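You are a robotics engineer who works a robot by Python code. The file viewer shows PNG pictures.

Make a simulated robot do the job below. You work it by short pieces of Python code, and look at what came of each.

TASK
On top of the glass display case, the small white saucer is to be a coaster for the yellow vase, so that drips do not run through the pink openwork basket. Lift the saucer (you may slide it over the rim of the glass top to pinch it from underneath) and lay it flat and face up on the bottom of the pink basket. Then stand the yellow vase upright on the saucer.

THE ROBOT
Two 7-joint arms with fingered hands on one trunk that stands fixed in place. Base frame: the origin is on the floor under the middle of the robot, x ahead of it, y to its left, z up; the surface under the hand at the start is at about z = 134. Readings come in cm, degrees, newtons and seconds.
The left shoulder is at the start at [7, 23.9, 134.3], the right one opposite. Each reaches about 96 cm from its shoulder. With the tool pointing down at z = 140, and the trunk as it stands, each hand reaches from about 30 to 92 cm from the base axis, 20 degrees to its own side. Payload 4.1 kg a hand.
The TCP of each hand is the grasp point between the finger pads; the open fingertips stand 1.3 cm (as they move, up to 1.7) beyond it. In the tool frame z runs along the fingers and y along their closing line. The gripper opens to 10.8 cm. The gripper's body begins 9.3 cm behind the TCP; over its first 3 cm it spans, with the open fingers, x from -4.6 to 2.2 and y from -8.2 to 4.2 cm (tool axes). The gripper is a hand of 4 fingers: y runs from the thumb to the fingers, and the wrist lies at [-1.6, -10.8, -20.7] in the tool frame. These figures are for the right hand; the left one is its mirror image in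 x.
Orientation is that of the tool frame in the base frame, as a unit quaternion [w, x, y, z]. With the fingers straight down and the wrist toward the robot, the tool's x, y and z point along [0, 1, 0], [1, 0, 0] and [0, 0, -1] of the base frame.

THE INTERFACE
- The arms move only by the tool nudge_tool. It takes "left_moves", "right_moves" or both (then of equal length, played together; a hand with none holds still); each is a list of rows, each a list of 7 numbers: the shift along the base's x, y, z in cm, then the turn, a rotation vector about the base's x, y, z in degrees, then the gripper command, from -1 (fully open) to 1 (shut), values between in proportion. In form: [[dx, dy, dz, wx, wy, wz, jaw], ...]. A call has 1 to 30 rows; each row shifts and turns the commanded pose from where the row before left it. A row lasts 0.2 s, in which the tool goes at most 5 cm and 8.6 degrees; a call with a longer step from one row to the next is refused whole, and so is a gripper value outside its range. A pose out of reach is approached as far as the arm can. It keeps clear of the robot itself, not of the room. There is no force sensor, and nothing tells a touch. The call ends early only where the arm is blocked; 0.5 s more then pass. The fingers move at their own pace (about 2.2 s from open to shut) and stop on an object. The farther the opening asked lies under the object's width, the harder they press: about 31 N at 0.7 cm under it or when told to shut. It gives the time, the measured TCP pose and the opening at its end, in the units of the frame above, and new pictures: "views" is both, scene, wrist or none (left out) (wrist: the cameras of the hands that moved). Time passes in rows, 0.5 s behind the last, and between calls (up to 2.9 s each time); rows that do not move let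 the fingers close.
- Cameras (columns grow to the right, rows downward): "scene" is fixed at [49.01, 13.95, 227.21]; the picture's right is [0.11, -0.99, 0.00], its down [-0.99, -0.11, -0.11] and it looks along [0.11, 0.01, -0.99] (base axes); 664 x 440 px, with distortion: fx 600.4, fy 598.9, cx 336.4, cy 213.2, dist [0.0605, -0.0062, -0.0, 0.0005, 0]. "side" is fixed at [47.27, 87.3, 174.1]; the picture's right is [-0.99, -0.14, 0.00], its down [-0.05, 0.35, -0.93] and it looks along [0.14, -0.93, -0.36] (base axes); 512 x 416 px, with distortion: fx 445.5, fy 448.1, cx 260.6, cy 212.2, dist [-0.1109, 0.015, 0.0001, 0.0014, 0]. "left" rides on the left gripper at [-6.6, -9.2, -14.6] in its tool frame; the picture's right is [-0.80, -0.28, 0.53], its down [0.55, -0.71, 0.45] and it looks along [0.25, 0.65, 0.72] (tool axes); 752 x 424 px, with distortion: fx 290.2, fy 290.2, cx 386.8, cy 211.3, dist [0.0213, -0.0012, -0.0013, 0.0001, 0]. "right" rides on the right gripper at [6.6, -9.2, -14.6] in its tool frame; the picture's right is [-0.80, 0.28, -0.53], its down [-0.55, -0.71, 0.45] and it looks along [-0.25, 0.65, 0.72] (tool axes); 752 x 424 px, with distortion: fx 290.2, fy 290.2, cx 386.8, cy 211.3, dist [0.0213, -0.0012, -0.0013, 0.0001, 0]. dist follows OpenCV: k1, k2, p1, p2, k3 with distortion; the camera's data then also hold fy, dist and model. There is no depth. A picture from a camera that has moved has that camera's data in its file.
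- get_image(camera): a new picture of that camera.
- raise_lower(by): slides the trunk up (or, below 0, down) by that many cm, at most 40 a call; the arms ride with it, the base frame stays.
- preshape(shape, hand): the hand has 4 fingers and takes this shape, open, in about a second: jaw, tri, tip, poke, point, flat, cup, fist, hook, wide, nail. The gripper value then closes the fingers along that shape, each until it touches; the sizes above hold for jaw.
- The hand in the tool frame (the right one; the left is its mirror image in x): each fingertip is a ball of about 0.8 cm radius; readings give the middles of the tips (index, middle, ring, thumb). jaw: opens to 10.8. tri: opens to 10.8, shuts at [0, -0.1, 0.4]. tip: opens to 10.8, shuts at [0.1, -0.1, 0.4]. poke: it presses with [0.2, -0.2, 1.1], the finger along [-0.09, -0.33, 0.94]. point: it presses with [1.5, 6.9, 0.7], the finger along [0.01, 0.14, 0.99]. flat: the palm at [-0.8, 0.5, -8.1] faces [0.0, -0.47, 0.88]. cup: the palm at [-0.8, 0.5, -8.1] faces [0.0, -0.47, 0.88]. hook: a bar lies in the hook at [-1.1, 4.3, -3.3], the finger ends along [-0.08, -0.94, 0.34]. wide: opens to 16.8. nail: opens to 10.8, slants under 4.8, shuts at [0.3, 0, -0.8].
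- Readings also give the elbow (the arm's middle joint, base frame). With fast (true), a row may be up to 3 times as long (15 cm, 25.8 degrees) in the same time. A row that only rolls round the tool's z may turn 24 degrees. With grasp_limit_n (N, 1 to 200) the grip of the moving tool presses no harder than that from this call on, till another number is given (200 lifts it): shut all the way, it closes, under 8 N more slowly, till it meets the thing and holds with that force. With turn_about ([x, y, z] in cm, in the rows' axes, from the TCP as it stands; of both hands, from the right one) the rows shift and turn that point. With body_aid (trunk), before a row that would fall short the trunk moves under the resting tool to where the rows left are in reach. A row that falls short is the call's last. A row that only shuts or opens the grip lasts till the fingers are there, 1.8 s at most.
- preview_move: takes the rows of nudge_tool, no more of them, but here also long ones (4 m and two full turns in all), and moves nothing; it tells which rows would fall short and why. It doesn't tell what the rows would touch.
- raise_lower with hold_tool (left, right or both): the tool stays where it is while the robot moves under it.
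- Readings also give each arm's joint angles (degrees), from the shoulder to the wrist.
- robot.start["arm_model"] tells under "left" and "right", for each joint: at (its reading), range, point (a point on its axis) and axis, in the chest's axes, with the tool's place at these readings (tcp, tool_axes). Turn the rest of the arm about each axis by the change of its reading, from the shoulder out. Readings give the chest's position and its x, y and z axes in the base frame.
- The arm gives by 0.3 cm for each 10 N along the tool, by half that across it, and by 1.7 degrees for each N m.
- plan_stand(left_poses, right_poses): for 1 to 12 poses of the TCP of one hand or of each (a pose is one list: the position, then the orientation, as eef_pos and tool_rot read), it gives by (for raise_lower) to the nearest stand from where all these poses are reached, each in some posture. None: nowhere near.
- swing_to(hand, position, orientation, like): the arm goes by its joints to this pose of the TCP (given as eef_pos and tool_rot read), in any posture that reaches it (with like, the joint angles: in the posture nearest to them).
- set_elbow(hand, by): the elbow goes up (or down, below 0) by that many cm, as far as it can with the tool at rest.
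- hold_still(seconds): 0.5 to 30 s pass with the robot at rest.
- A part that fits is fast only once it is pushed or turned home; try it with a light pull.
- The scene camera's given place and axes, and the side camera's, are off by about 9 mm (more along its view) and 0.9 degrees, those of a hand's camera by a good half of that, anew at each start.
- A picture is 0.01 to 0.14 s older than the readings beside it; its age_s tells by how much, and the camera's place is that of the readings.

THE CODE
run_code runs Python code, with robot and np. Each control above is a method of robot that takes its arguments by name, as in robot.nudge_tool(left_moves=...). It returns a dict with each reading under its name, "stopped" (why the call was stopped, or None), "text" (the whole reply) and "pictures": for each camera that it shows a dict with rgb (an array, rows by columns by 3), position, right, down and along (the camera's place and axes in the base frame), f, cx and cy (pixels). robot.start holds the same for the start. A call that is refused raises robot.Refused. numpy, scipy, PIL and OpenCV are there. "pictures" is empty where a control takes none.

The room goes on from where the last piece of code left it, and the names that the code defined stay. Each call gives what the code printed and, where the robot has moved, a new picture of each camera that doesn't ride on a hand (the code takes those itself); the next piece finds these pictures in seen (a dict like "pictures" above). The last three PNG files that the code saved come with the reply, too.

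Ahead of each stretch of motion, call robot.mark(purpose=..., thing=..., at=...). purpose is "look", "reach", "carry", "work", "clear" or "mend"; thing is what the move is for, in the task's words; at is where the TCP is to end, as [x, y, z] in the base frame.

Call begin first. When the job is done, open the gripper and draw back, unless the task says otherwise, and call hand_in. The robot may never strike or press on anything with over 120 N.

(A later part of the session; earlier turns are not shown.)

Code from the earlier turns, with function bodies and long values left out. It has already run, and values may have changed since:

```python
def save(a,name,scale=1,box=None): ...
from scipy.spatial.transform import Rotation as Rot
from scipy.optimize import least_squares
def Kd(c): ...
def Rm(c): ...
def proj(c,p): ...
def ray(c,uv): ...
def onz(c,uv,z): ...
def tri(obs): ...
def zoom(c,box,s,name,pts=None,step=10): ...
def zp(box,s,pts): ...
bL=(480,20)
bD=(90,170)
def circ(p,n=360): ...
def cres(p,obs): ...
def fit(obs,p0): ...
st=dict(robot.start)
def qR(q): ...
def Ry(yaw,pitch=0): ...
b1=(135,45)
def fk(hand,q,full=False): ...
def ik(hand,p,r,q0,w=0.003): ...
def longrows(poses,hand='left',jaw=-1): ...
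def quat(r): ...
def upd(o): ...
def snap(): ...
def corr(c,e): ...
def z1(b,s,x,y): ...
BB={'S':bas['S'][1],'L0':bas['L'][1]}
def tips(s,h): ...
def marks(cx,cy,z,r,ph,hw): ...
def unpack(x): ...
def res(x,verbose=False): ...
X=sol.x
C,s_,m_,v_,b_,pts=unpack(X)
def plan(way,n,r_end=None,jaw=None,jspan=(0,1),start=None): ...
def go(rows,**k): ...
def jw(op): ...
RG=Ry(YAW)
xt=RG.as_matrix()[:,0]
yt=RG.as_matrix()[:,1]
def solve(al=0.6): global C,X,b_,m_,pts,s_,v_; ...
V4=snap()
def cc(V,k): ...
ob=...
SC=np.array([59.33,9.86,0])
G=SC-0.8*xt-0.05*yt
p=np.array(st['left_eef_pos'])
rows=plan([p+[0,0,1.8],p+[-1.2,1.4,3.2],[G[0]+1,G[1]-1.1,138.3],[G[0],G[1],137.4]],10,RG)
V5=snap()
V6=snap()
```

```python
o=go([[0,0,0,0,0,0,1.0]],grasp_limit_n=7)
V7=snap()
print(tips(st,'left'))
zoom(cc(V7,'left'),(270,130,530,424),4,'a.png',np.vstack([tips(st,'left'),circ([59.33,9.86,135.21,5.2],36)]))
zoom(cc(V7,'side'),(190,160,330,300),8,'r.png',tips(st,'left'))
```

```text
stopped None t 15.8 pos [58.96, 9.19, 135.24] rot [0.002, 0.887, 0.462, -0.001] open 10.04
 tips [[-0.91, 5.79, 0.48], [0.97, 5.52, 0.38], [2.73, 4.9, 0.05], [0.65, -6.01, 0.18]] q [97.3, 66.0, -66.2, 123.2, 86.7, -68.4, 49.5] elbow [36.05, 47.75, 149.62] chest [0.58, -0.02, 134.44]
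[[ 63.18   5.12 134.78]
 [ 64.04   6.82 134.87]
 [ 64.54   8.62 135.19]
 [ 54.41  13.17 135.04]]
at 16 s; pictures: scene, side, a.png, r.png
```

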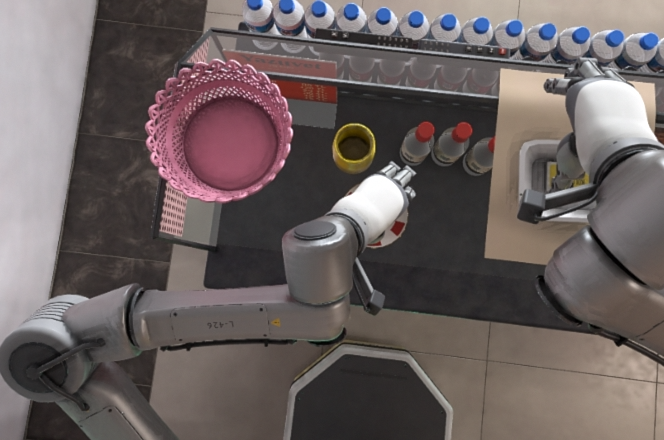

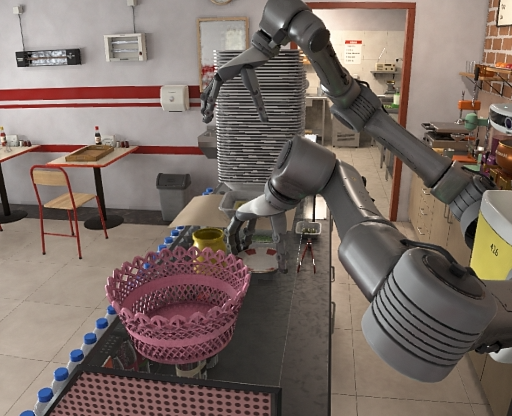

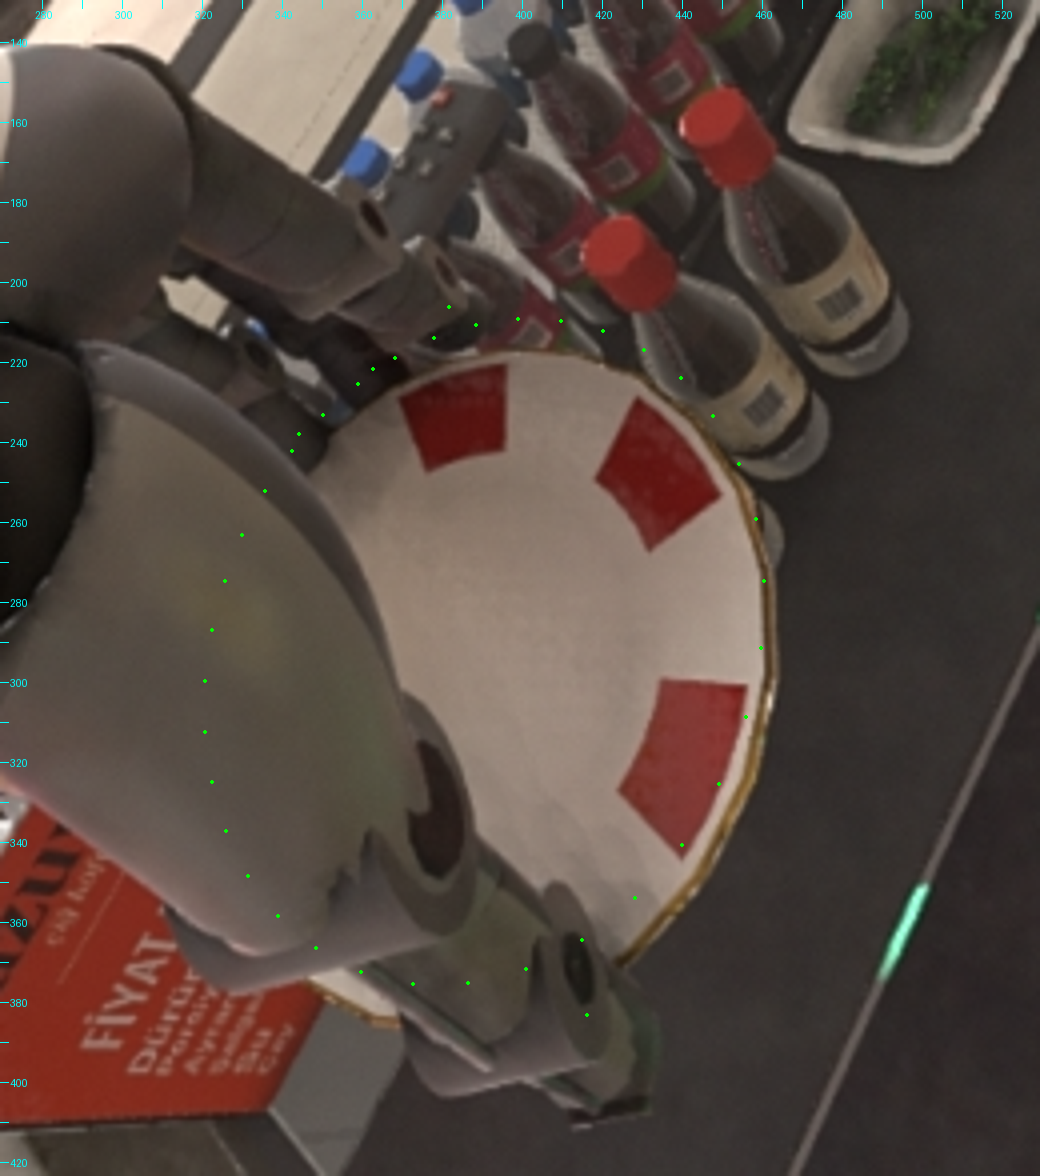

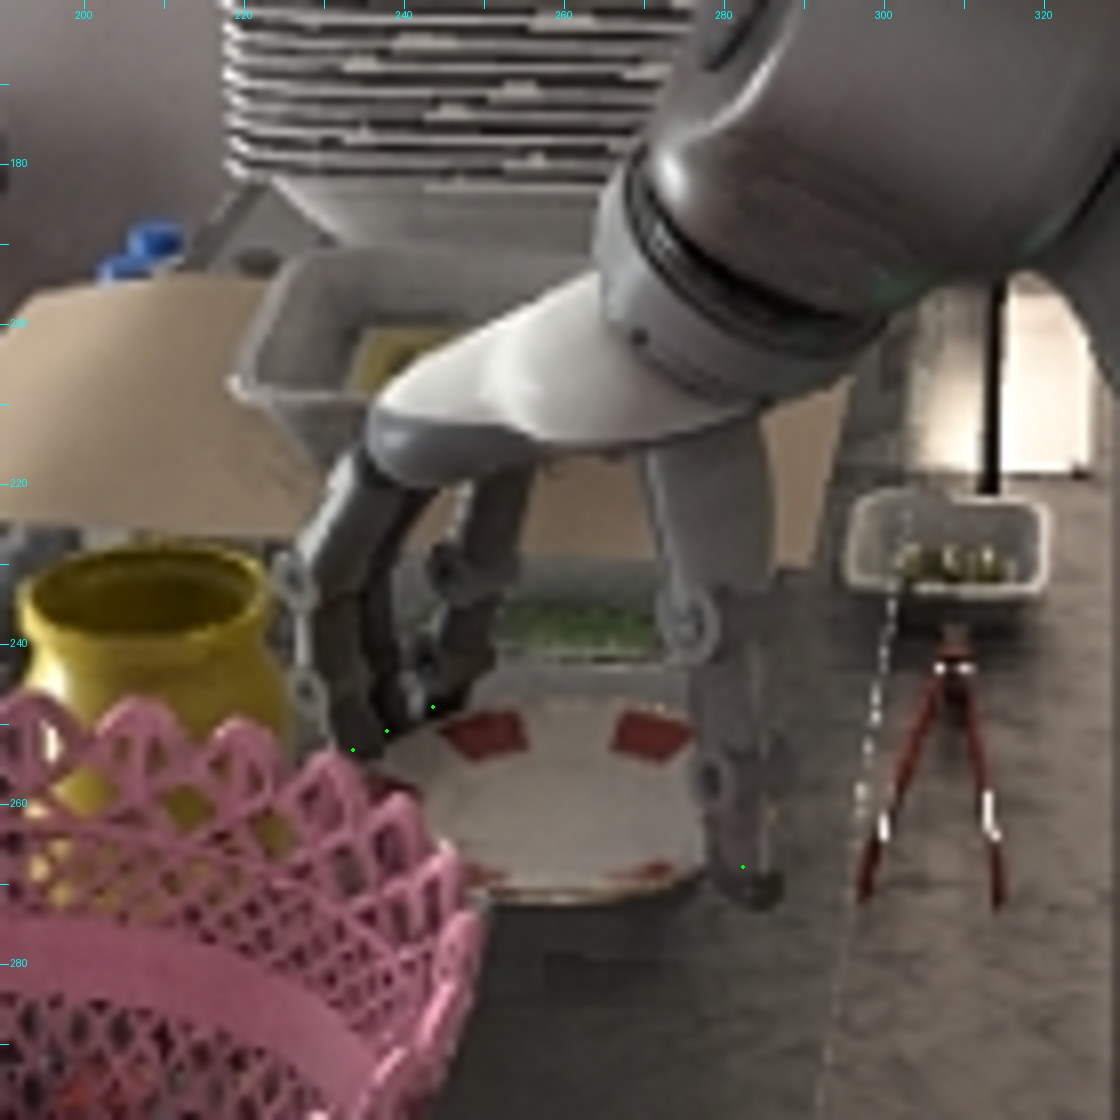

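```python
robot.mark(purpose='carry',thing='small white saucer',at=[66.9,32.6,135.7])
o=go([[0,0,dz,0,0,0,1.0] for dz in (0.3,0.5,0.7,0.8,0.7)])
V8=snap()
print(tips(st,'left'))
zoom(cc(V8,'left'),(270,130,530,424),4,'a.png',np.vstack([tips(st,'left')]))
zoom(cc(V8,'side'),(190,160,330,300),8,'r.png',tips(st,'left'))
```

```text
stopped None t 17.3 pos [58.78, 9.18, 138.18] rot [0.001, 0.887, 0.461, -0.004] open 9.65
 tips [[-0.87, 5.5, 0.47], [1.0, 5.09, 0.35], [2.68, 5.14, -0.02], [0.75, -5.69, 0.32]] q [100.0, 65.5, -64.5, 120.4, 91.0, -71.0, 47.6] elbow [36.0, 47.15, 150.8] chest [0.62, -0.01, 134.43]
[[ 62.78   5.3  137.71]
 [ 63.52   7.07 137.81]
 [ 64.53   8.42 138.17]
 [ 54.55  13.06 137.86]]
at 17 s; pictures: scene, side, a.png, r.png
```

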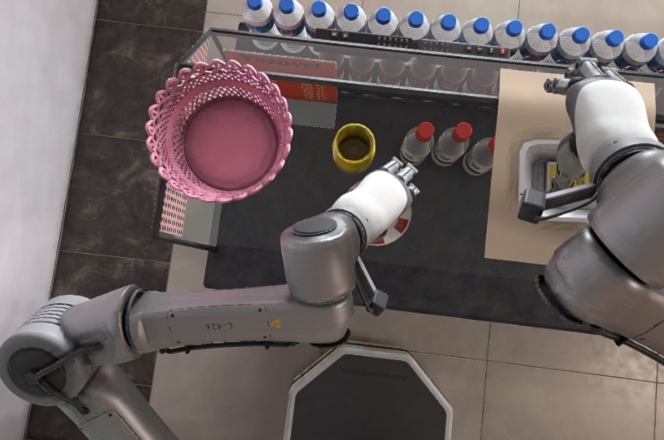

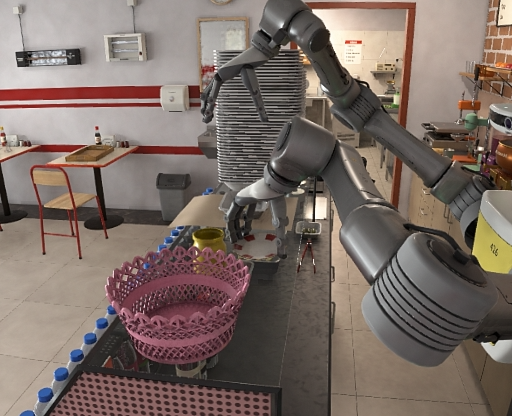

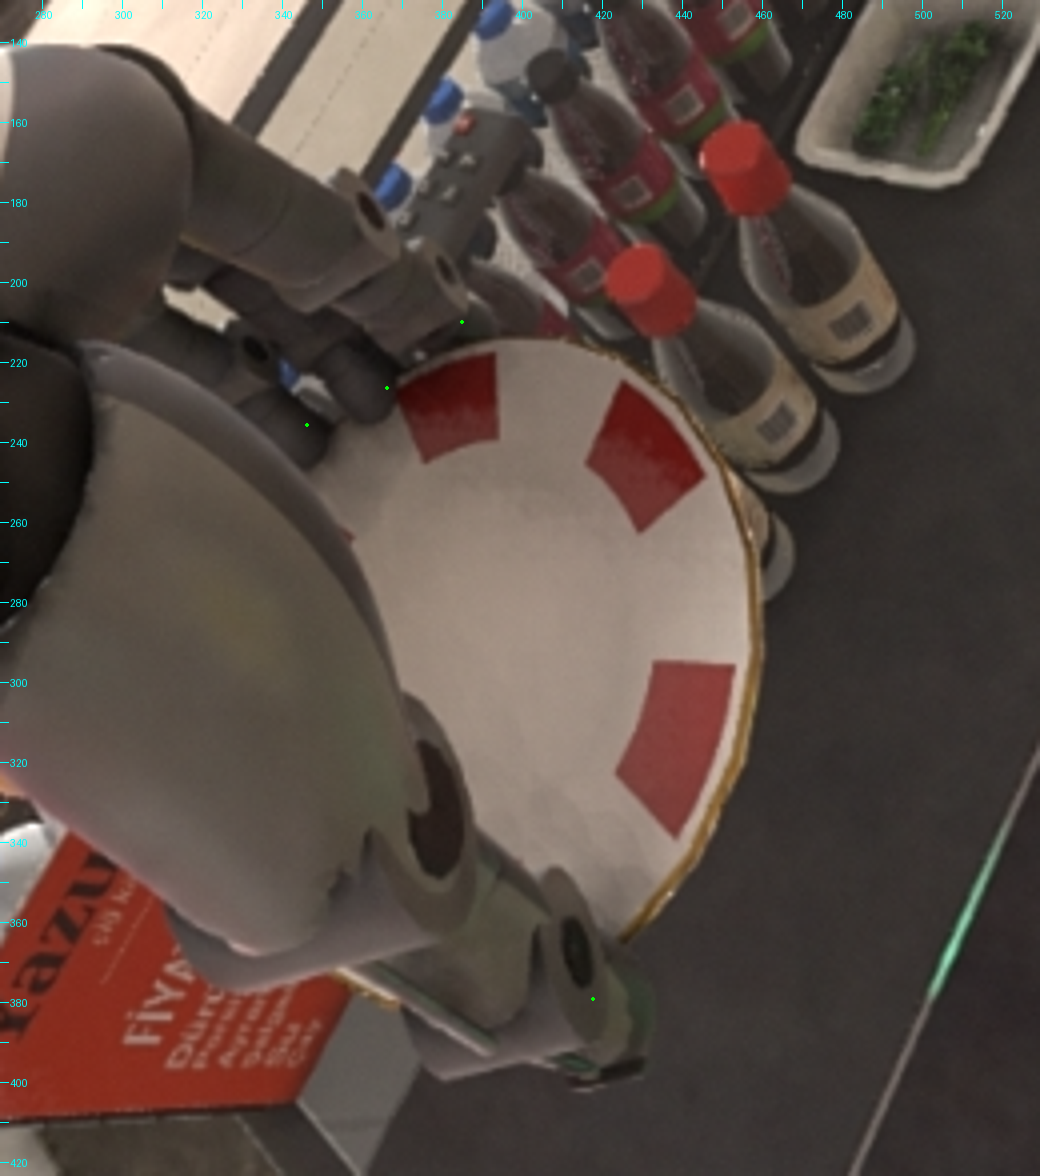

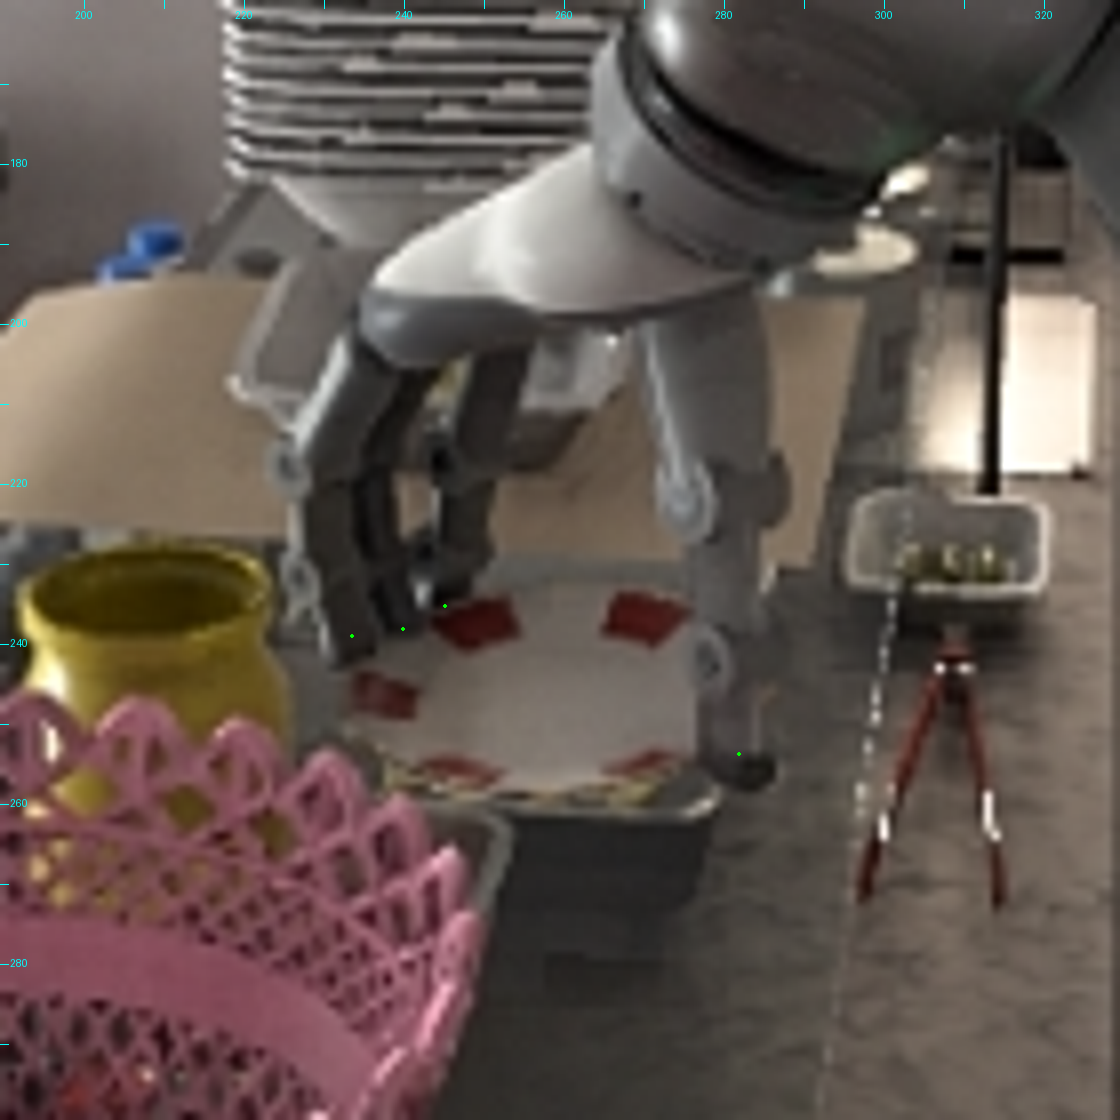

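```python
def fit6(c,mo,mi,rim,p0,extra=[]):
    def model(p):
        R=Rot.from_rotvec([p[3],p[4],0],degrees=True)
        return R,R.apply(marks(0,0,0.05,4.86,p[5],13.59))+p[:3],R.apply(marks(0,0,-0.38,3.43,p[5],13.59))+p[:3],R.apply(circ([0,0,0,5.2],720))+p[:3]
    def f(p):
        R,Wo,Wi,Wr=model(p);out=[]
        for cam,a,b,r_ in [(c,mo,mi,rim)]+extra:
            for uv,W in((a,Wo),(b,Wi)):
                if len(uv)==0: continue
                pr=proj(cam,W);j=np.linalg.norm(uv[:,None]-pr[None],axis=2).argmin(1);out+=list((uv-pr[j]).ravel())
            if len(r_):
                pr=proj(cam,Wr);j=np.linalg.norm(r_[:,None]-pr[None],axis=2).argmin(1)
                t=pr[(j+1)%720]-pr[j-1];t/=np.linalg.norm(t,axis=1)[:,None];e=r_-pr[j];out+=list(0.5*(e[:,0]*t[:,1]-e[:,1]*t[:,0]))
        return np.array(out)
    r=least_squares(f,p0);return r.x,np.sqrt(np.mean(r.fun**2))
b8=(270,130)
def intool(s,p): return qR(s['left_tool_rot']).inv().apply(np.array(p)-np.array(s['left_eef_pos']))
p6,e=fit6(cc(V6,'left'),zp(b8,4,[(387,361),(493,324),(621,353),(702,449),(728,629),(662,800)]),zp(b8,4,[(414,436),(492,410),(579,436),(632,505),(643,627),(599,735)]),zp(b8,4,[(520,310),(700,400),(757,600),(700,800),(560,930)]),[59.3,9.9,135.2,0,0,6]);print('before',p6,e,intool(V6['st'],p6[:3]))
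p7,e=fit6(cc(V7,'left'),zp(b8,4,[(399,398),(507,363),(638,395),(722,495),(748,685),(682,860)]),zp(b8,4,[(427,473),(506,450),(595,479),(650,553),(661,678),(617,791)]),zp(b8,4,[(530,350),(700,420),(777,660),(720,860),(622,968),(380,1025)]),[59.3,9.9,135.2,0,0,6]);print('closed',p7,e,intool(V7['st'],p7[:3]))
p8,e=fit6(cc(V8,'left'),zp(b8,4,[(496,352),(623,379),(706,474),(736,664),(678,840)]),zp(b8,4,[(424,463),(500,439),(585,463),(639,534),(654,659),(615,773)]),zp(b8,4,[(530,337),(640,370),(722,455),(765,640),(737,790),(690,872),(625,943),(370,999)]),[59.3,9.9,138,0,0,6]);print('lifted',p8,e,intool(V8['st'],p8[:3]))
for V,p in((V7,p7),(V8,p8)):
    q=Rot.from_rotvec([p[3],p[4],0],degrees=True).inv().apply(tips(V['st'],'left')-p[:3]);print(np.c_[np.hypot(q[:,0],q[:,1]),q[:,2]])
V9=snap()
zoom(V9['left'],(320,180,420,270),12,'a.png')
zoom(V9['side'],(220,215,300,270),14,'r.png')
save(V9['right']['rgb'],'l.png',3,(0,170,260,424))
```

```text
before [ 59.34   9.96 135.26   0.92   0.23   6.59] 0.3357093996332787 [ 0.83  0.05 -0.22]
closed [ 58.9   10.28 135.25   0.81   0.14   6.54] 0.2641241185403871 [ 0.86 -0.68 -0.02]
lifted [ 59.12  10.19 138.14  -3.13   2.21   7.26] 0.2991712868502996 [ 1.02 -0.3   0.03]
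[[ 6.71 -0.39]
 [ 6.2  -0.32]
 [ 5.88 -0.02]
 [ 5.34 -0.26]]
[[ 6.09 -0.56]
 [ 5.39 -0.33]
 [ 5.68  0.14]
 [ 5.4  -0.3 ]]
at 17 s; pictures: a.png, r.png, l.png
```

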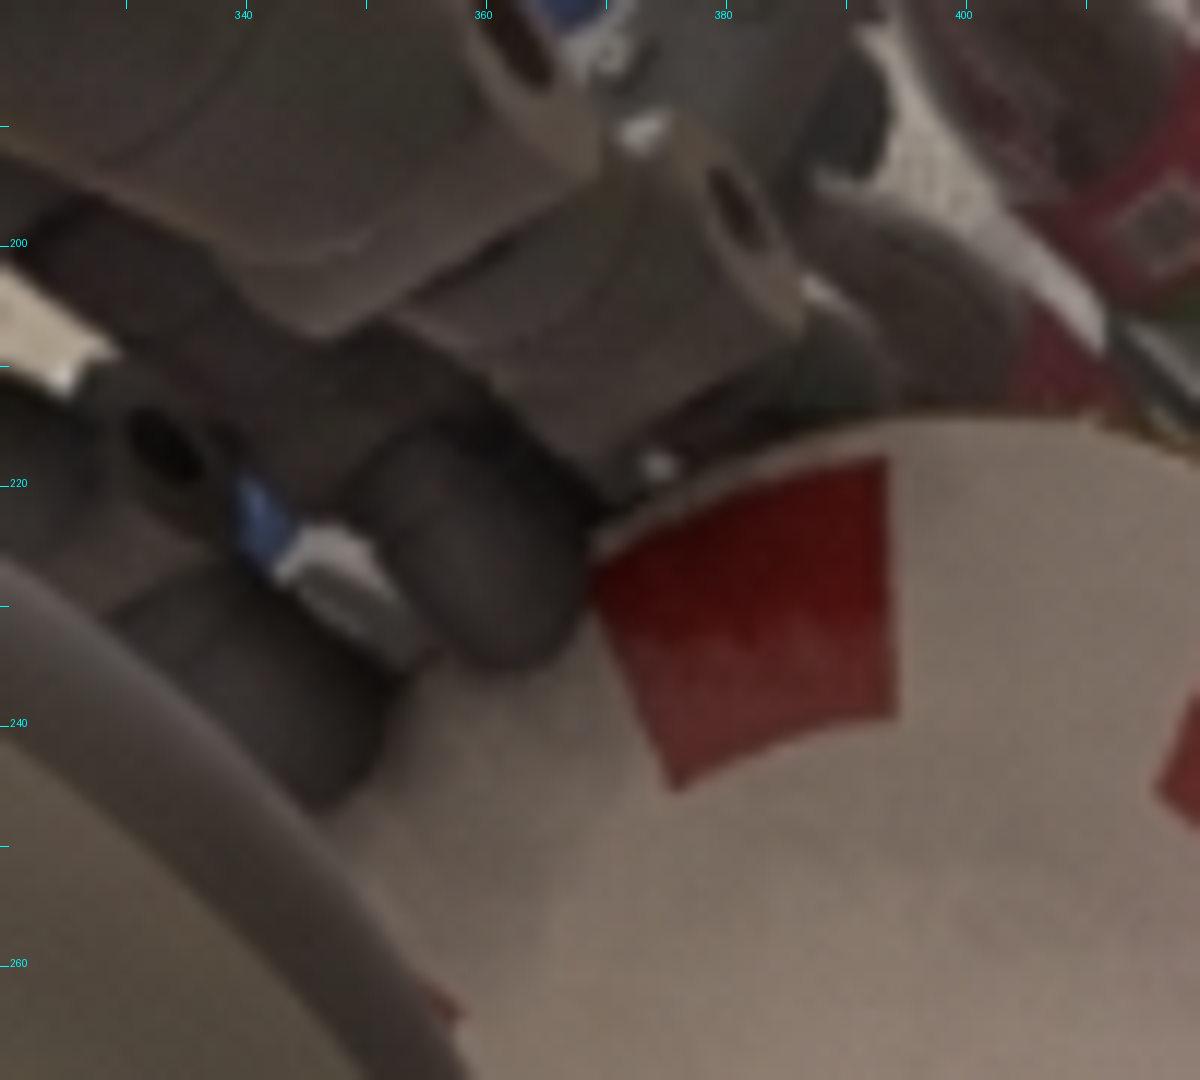

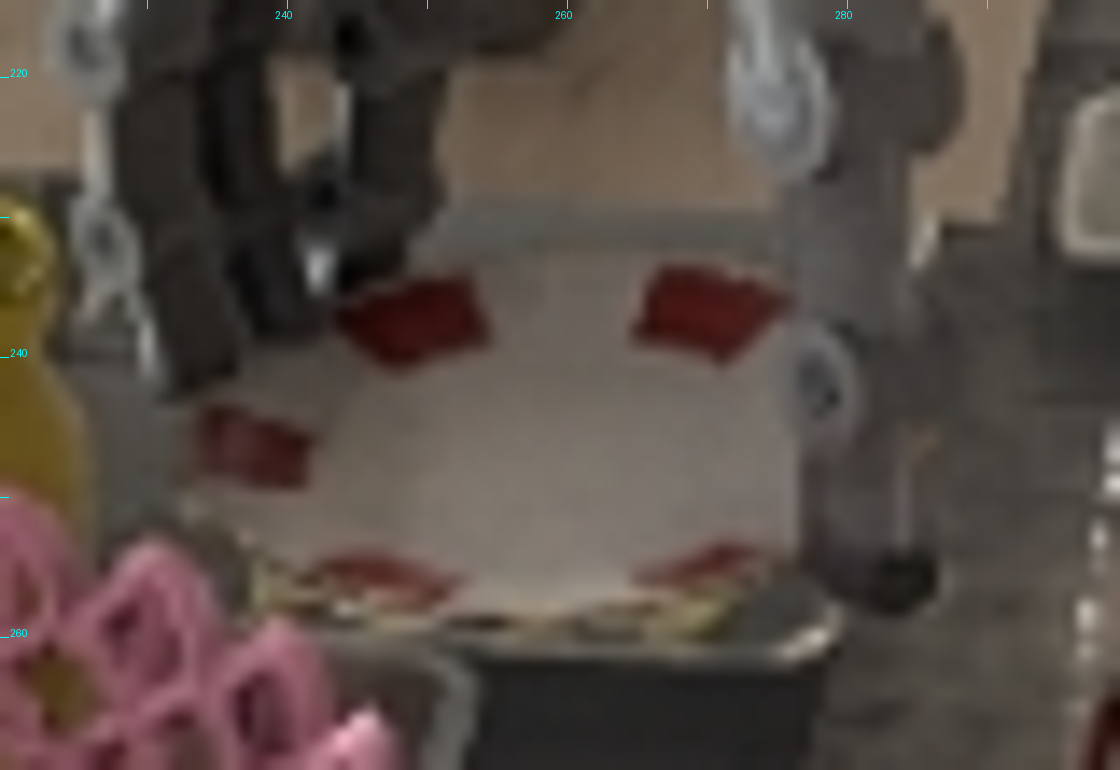

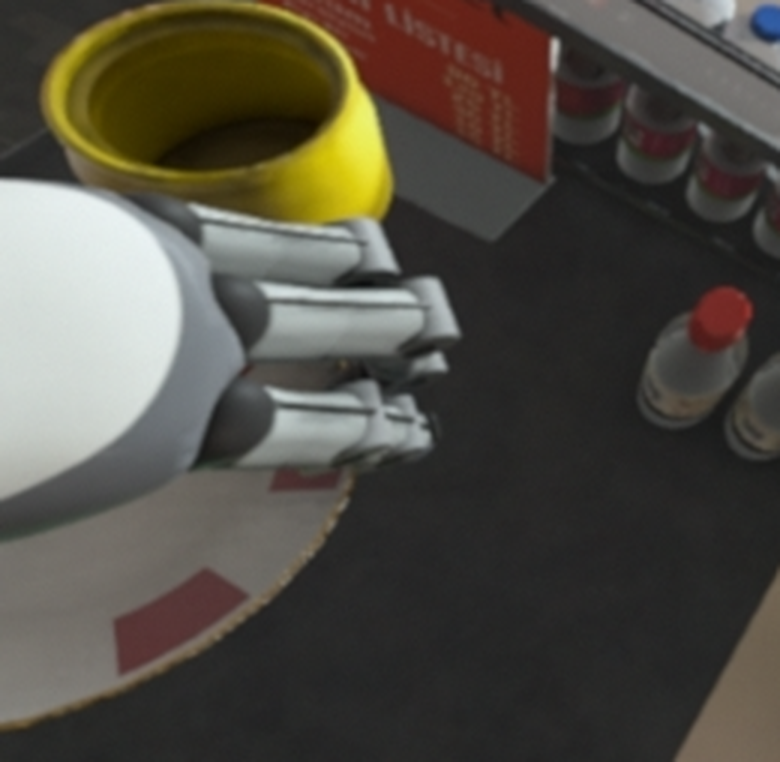

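```python
BT=[(C['S'],zp(b1,6,[(62,495),(82,385),(130,288),(200,207),(290,140),(385,102),(490,84),(585,88),(680,117),(765,168),(845,238),(900,322),(937,420),(948,525),(932,620),(895,712),(835,795),(755,865),(660,915),(540,947),(430,938),(320,905),(225,850),(150,772),(95,680),(65,590)])),
(C['D'],zp(bD,5,[(92,535),(128,493),(177,459),(235,430),(303,406),(373,391),(448,382),(520,382),(588,387),(652,398),(706,421),(750,447),(782,480)])),
(C['L0'],zp((360,120),4,[(125,190),(162,152),(203,117),(250,92),(298,73),(349,64),(397,68),(444,83),(483,108)]))]
bt,e=fit(BT,[67,33,143,10.3]);print(bt,e)
zoom(C['D'],(90,220,270,380),6,'a.png',np.vstack([circ(bt,48),circ([bt[0],bt[1],134,7.4],48)]))
zoom(C['L0'],(360,120,510,270),6,'l.png',np.vstack([circ(bt,48),circ(b_,48)]))
```

```text
[ 67.24  33.27 143.31  10.19] 0.46
at 17 s; pictures: a.png, l.png
```

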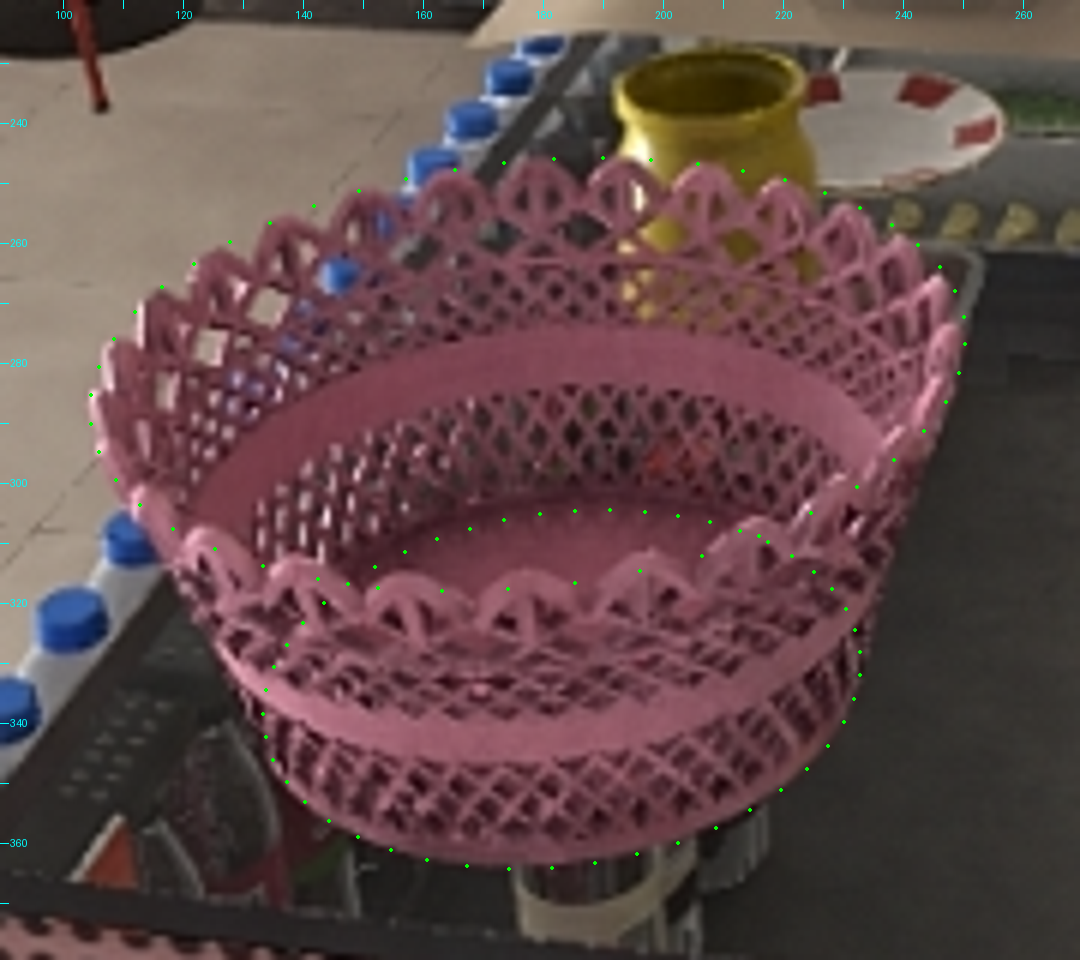

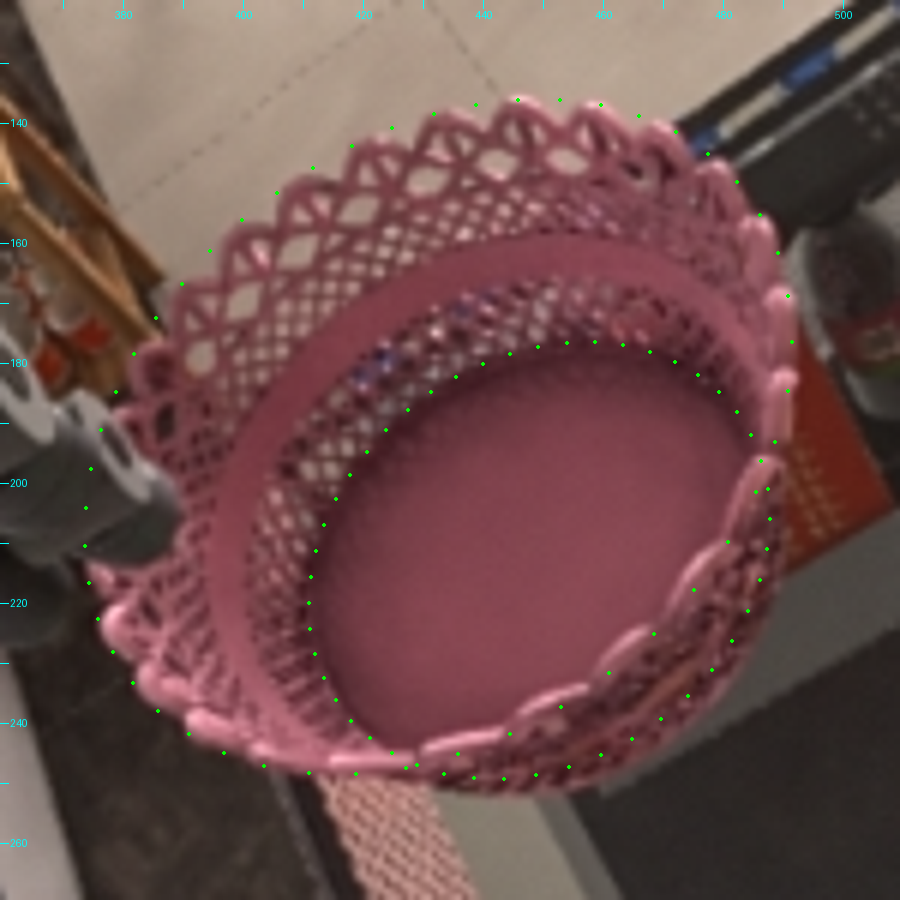

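```python
BC=np.array([67.2,33.25,0]);B=BC-0.95*xt-0.1*yt
p=np.array(st['left_eef_pos'])
rows=plan([[p[0]+0.1,p[1]+1.0,143.5],[60.2,15,147.2],[63.5,24.5,147.6],[B[0]-0.5,B[1]-1.2,146.6],[B[0],B[1],143.5],[B[0],B[1],140.0]],22,RG)
print(np.round(p+np.cumsum(np.array(rows)[:,:3],0),1))
print(robot.preview_move(left_moves=rows)['text'])
```

```text
[[ 58.8   9.2 138.8]
 [ 58.8   9.3 139.7]
 [ 58.8   9.4 140.9]
 [ 58.8   9.7 142.2]
 [ 58.9  10.2 143.5]
 [ 59.1  11.1 144.9]
 [ 59.5  12.7 146.3]
 [ 60.1  14.7 147.1]
 [ 60.7  16.6 147.3]
 [ 61.4  18.7 147.5]
 [ 62.2  20.9 147.5]
 [ 63.   23.1 147.6]
 [ 63.8  25.3 147.6]
 [ 64.6  27.6 147.4]
 [ 65.4  29.7 147.1]
 [ 66.   31.1 146.7]
 [ 66.4  32.  145.6]
 [ 66.6  32.5 143.8]
 [ 66.6  32.5 142.5]
 [ 66.6  32.5 141.4]
 [ 66.6  32.5 140.5]
 [ 66.6  32.5 140. ]]
every row is in reach
left fingertips at the last pose, as now bent (base frame): [[70.6, 28.7, 139.4], [71.4, 30.5, 139.5], [72.3, 31.9, 139.9], [62.4, 36.4, 139.6]]
at 17 s; pictures: scene, side
```

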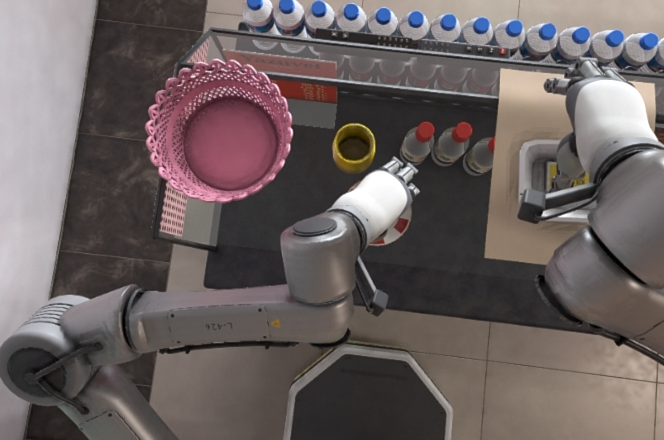

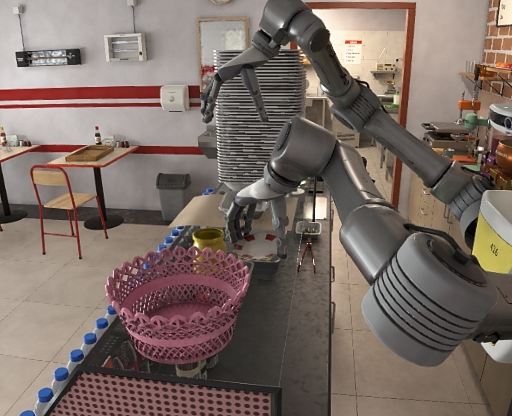

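```python
go(rows)
V10=snap()
print(tips(st,'left'))
zoom(cc(V10,'left'),(270,90,620,424),3,'a.png',np.vstack([tips(st,'left'),circ(b_,36),circ(bt,36)]))
zoom(cc(V10,'side'),(90,180,290,380),6,'r.png',tips(st,'left'))
```

```text
stopped None t 22.3 pos [66.58, 32.59, 139.92] rot [-0.002, 0.887, 0.461, 0.002] open 9.55
 tips [[-0.87, 5.5, 0.47], [0.81, 5.04, 0.42], [2.65, 5.0, -0.02], [0.69, -5.75, 0.31]] q [91.7, 79.6, -60.3, 97.6, 104.5, -73.0, 7.9] elbow [29.24, 53.75, 148.21] chest [0.57, 0.09, 134.38]
[[ 70.58  28.72 139.44]
 [ 71.17  30.36 139.5 ]
 [ 72.19  31.89 139.95]
 [ 62.27  36.46 139.62]]
at 22 s; pictures: scene, side, a.png, r.png
```

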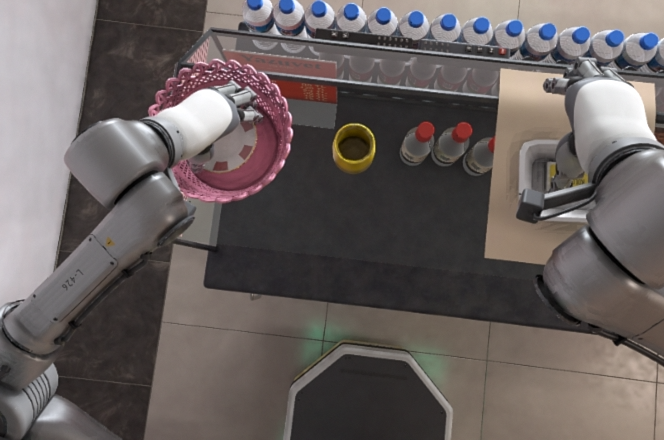

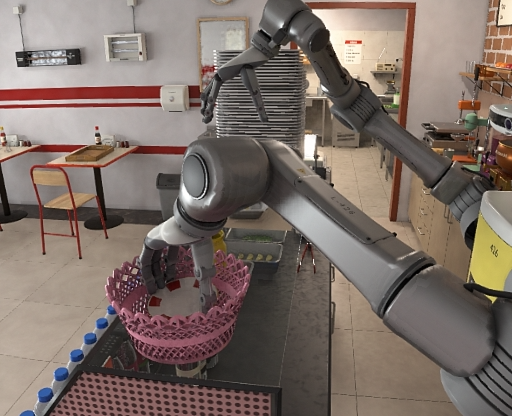

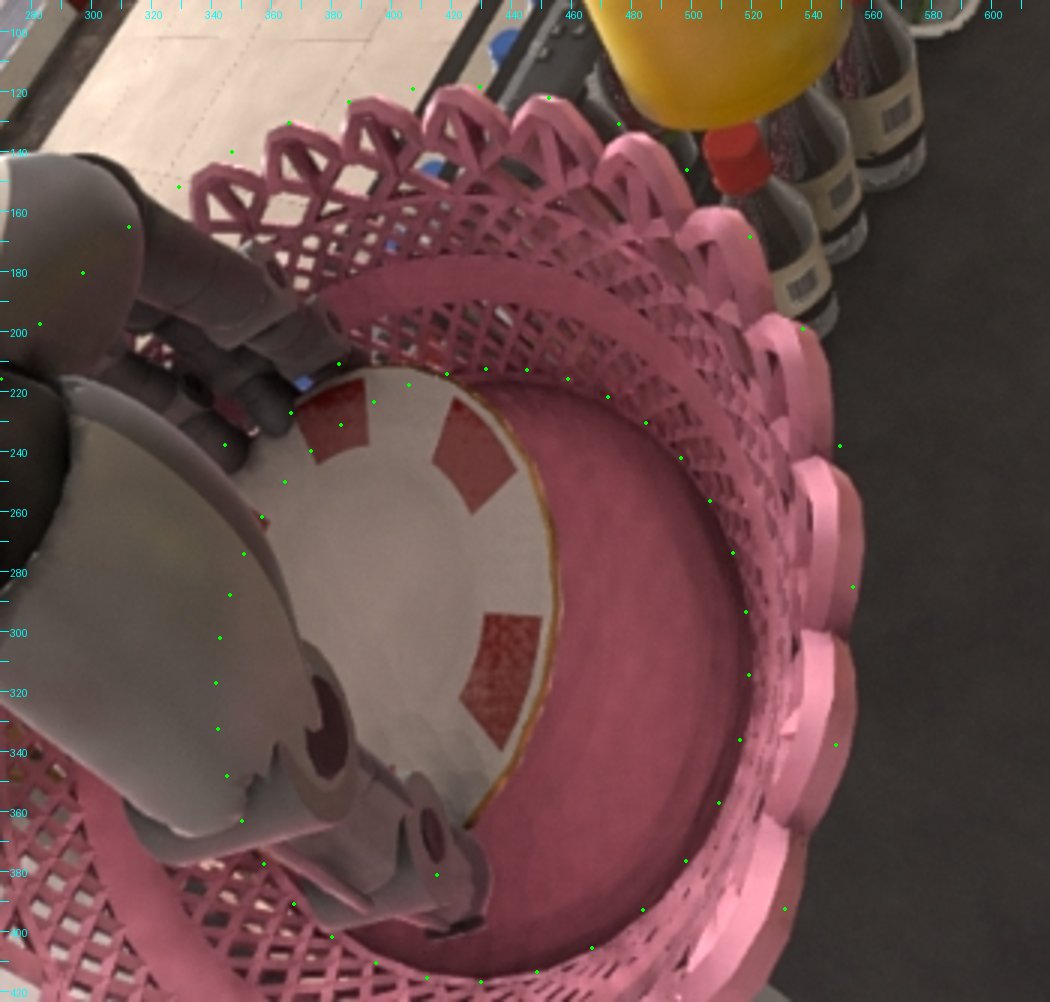

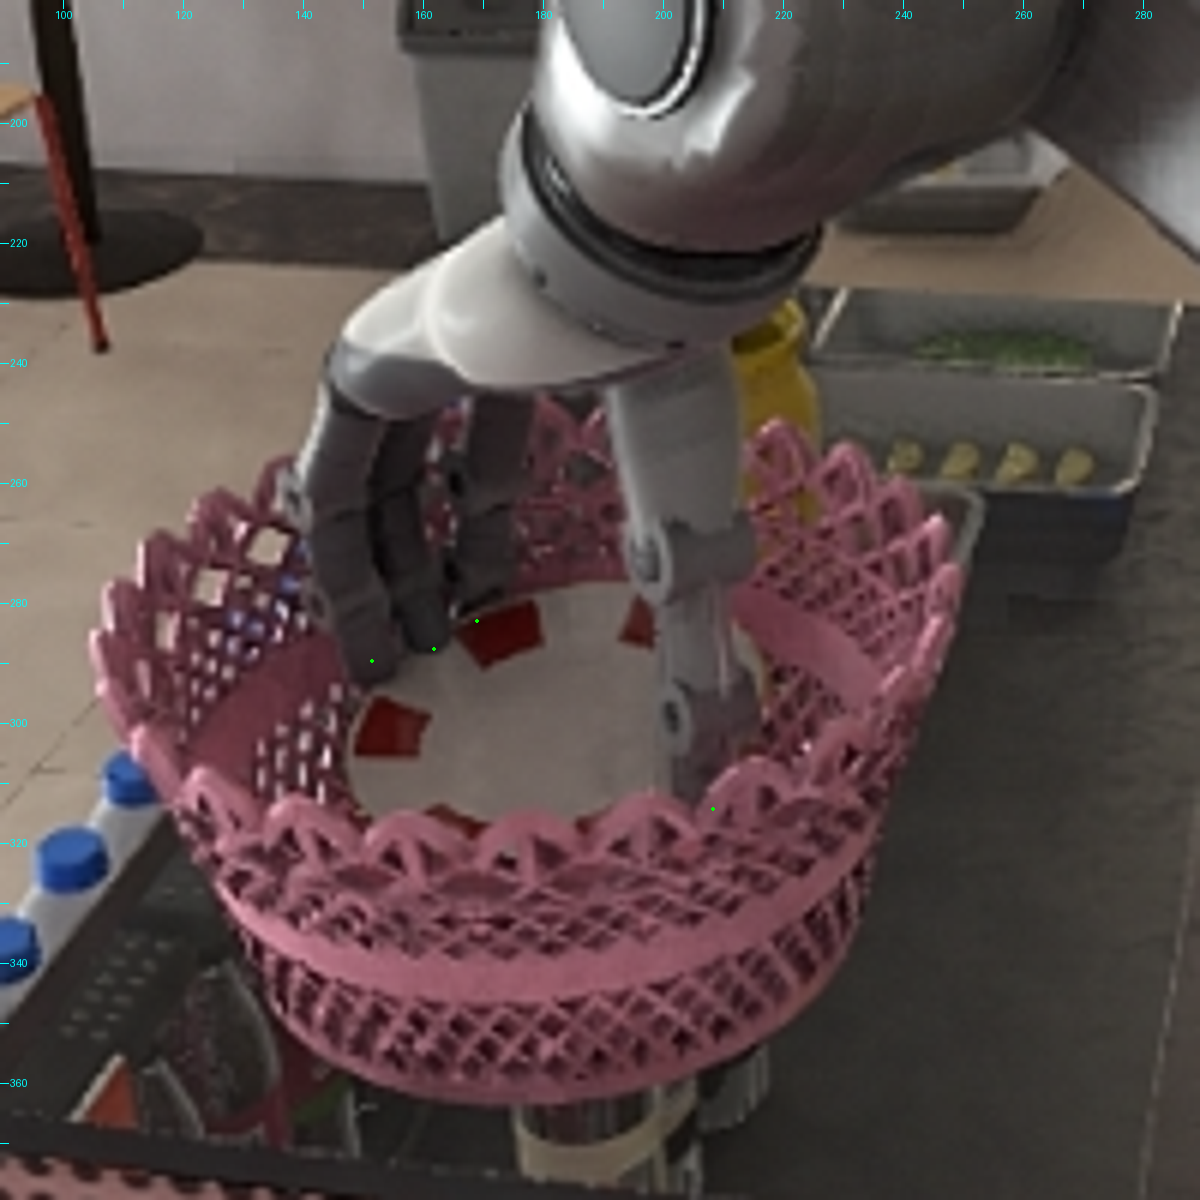

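```python
b10=(270,90)
p10,e=fit6(cc(V10,'left'),zp(b10,3,[(364,378),(455,397),(518,470),(543,616),(502,751)]),zp(b10,3,[(317,465),(370,444),(432,461),(473,516),(485,613),(459,699)]),zp(b10,3,[(400,365),(480,395),(535,470),(562,600),(540,710),(500,785),(468,826)]),[67,33.5,140,-3,2,7]);print(p10,e,intool(V10['st'],p10[:3]))
print(fit([(cc(V10,'left'),zp(b10,3,[(500,374),(600,392),(690,468),(745,580),(756,690),(725,805),(650,905),(560,962),(480,977),(390,955)])),(C['S'],BB['S']),(C['L0'],BB['L0'])],[67,33,135,7.2]))
if abs(p10[3])<10 and abs(p10[4])<10:
    p=np.array(st['left_eef_pos']);d=np.array([B[0],B[1],135.6])-p
    fr=np.array([0.12,0.22,0.24,0.18,0.11,0.07,0.04,0.02])
    go([list(map(float,np.r_[d*f,0,0,0,1.0])) for f in fr])
    V11=snap();print(tips(st,'left'))
    zoom(cc(V11,'left'),(270,90,620,424),3,'a.png',np.vstack([tips(st,'left'),circ(b_,36)]))
    zoom(cc(V11,'side'),(90,180,290,380),6,'r.png',tips(st,'left'))
```

```text
[ 66.78  33.46 139.89  -7.72   4.24   6.83] 0.2856732887660555 [ 0.83 -0.33  0.04]
(array([ 67.15,  33.13, 134.84,   7.27]), 0.86)
stopped None t 24.4 pos [66.55, 32.62, 135.63] rot [0.0, 0.887, 0.461, 0.002] open 9.72
 tips [[-0.93, 5.52, 0.57], [1.02, 4.99, 0.42], [2.65, 5.0, -0.02], [0.69, -5.61, 0.31]] q [87.9, 81.2, -62.3, 102.0, 102.6, -67.3, 8.7] elbow [28.14, 54.83, 146.9] chest [0.51, 0.13, 134.51]
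[[ 70.54  28.69 135.07]
 [ 71.22  30.59 135.22]
 [ 72.16  31.92 135.67]
 [ 62.36  36.41 135.31]]
at 24 s; pictures: scene, side, a.png, r.png
```

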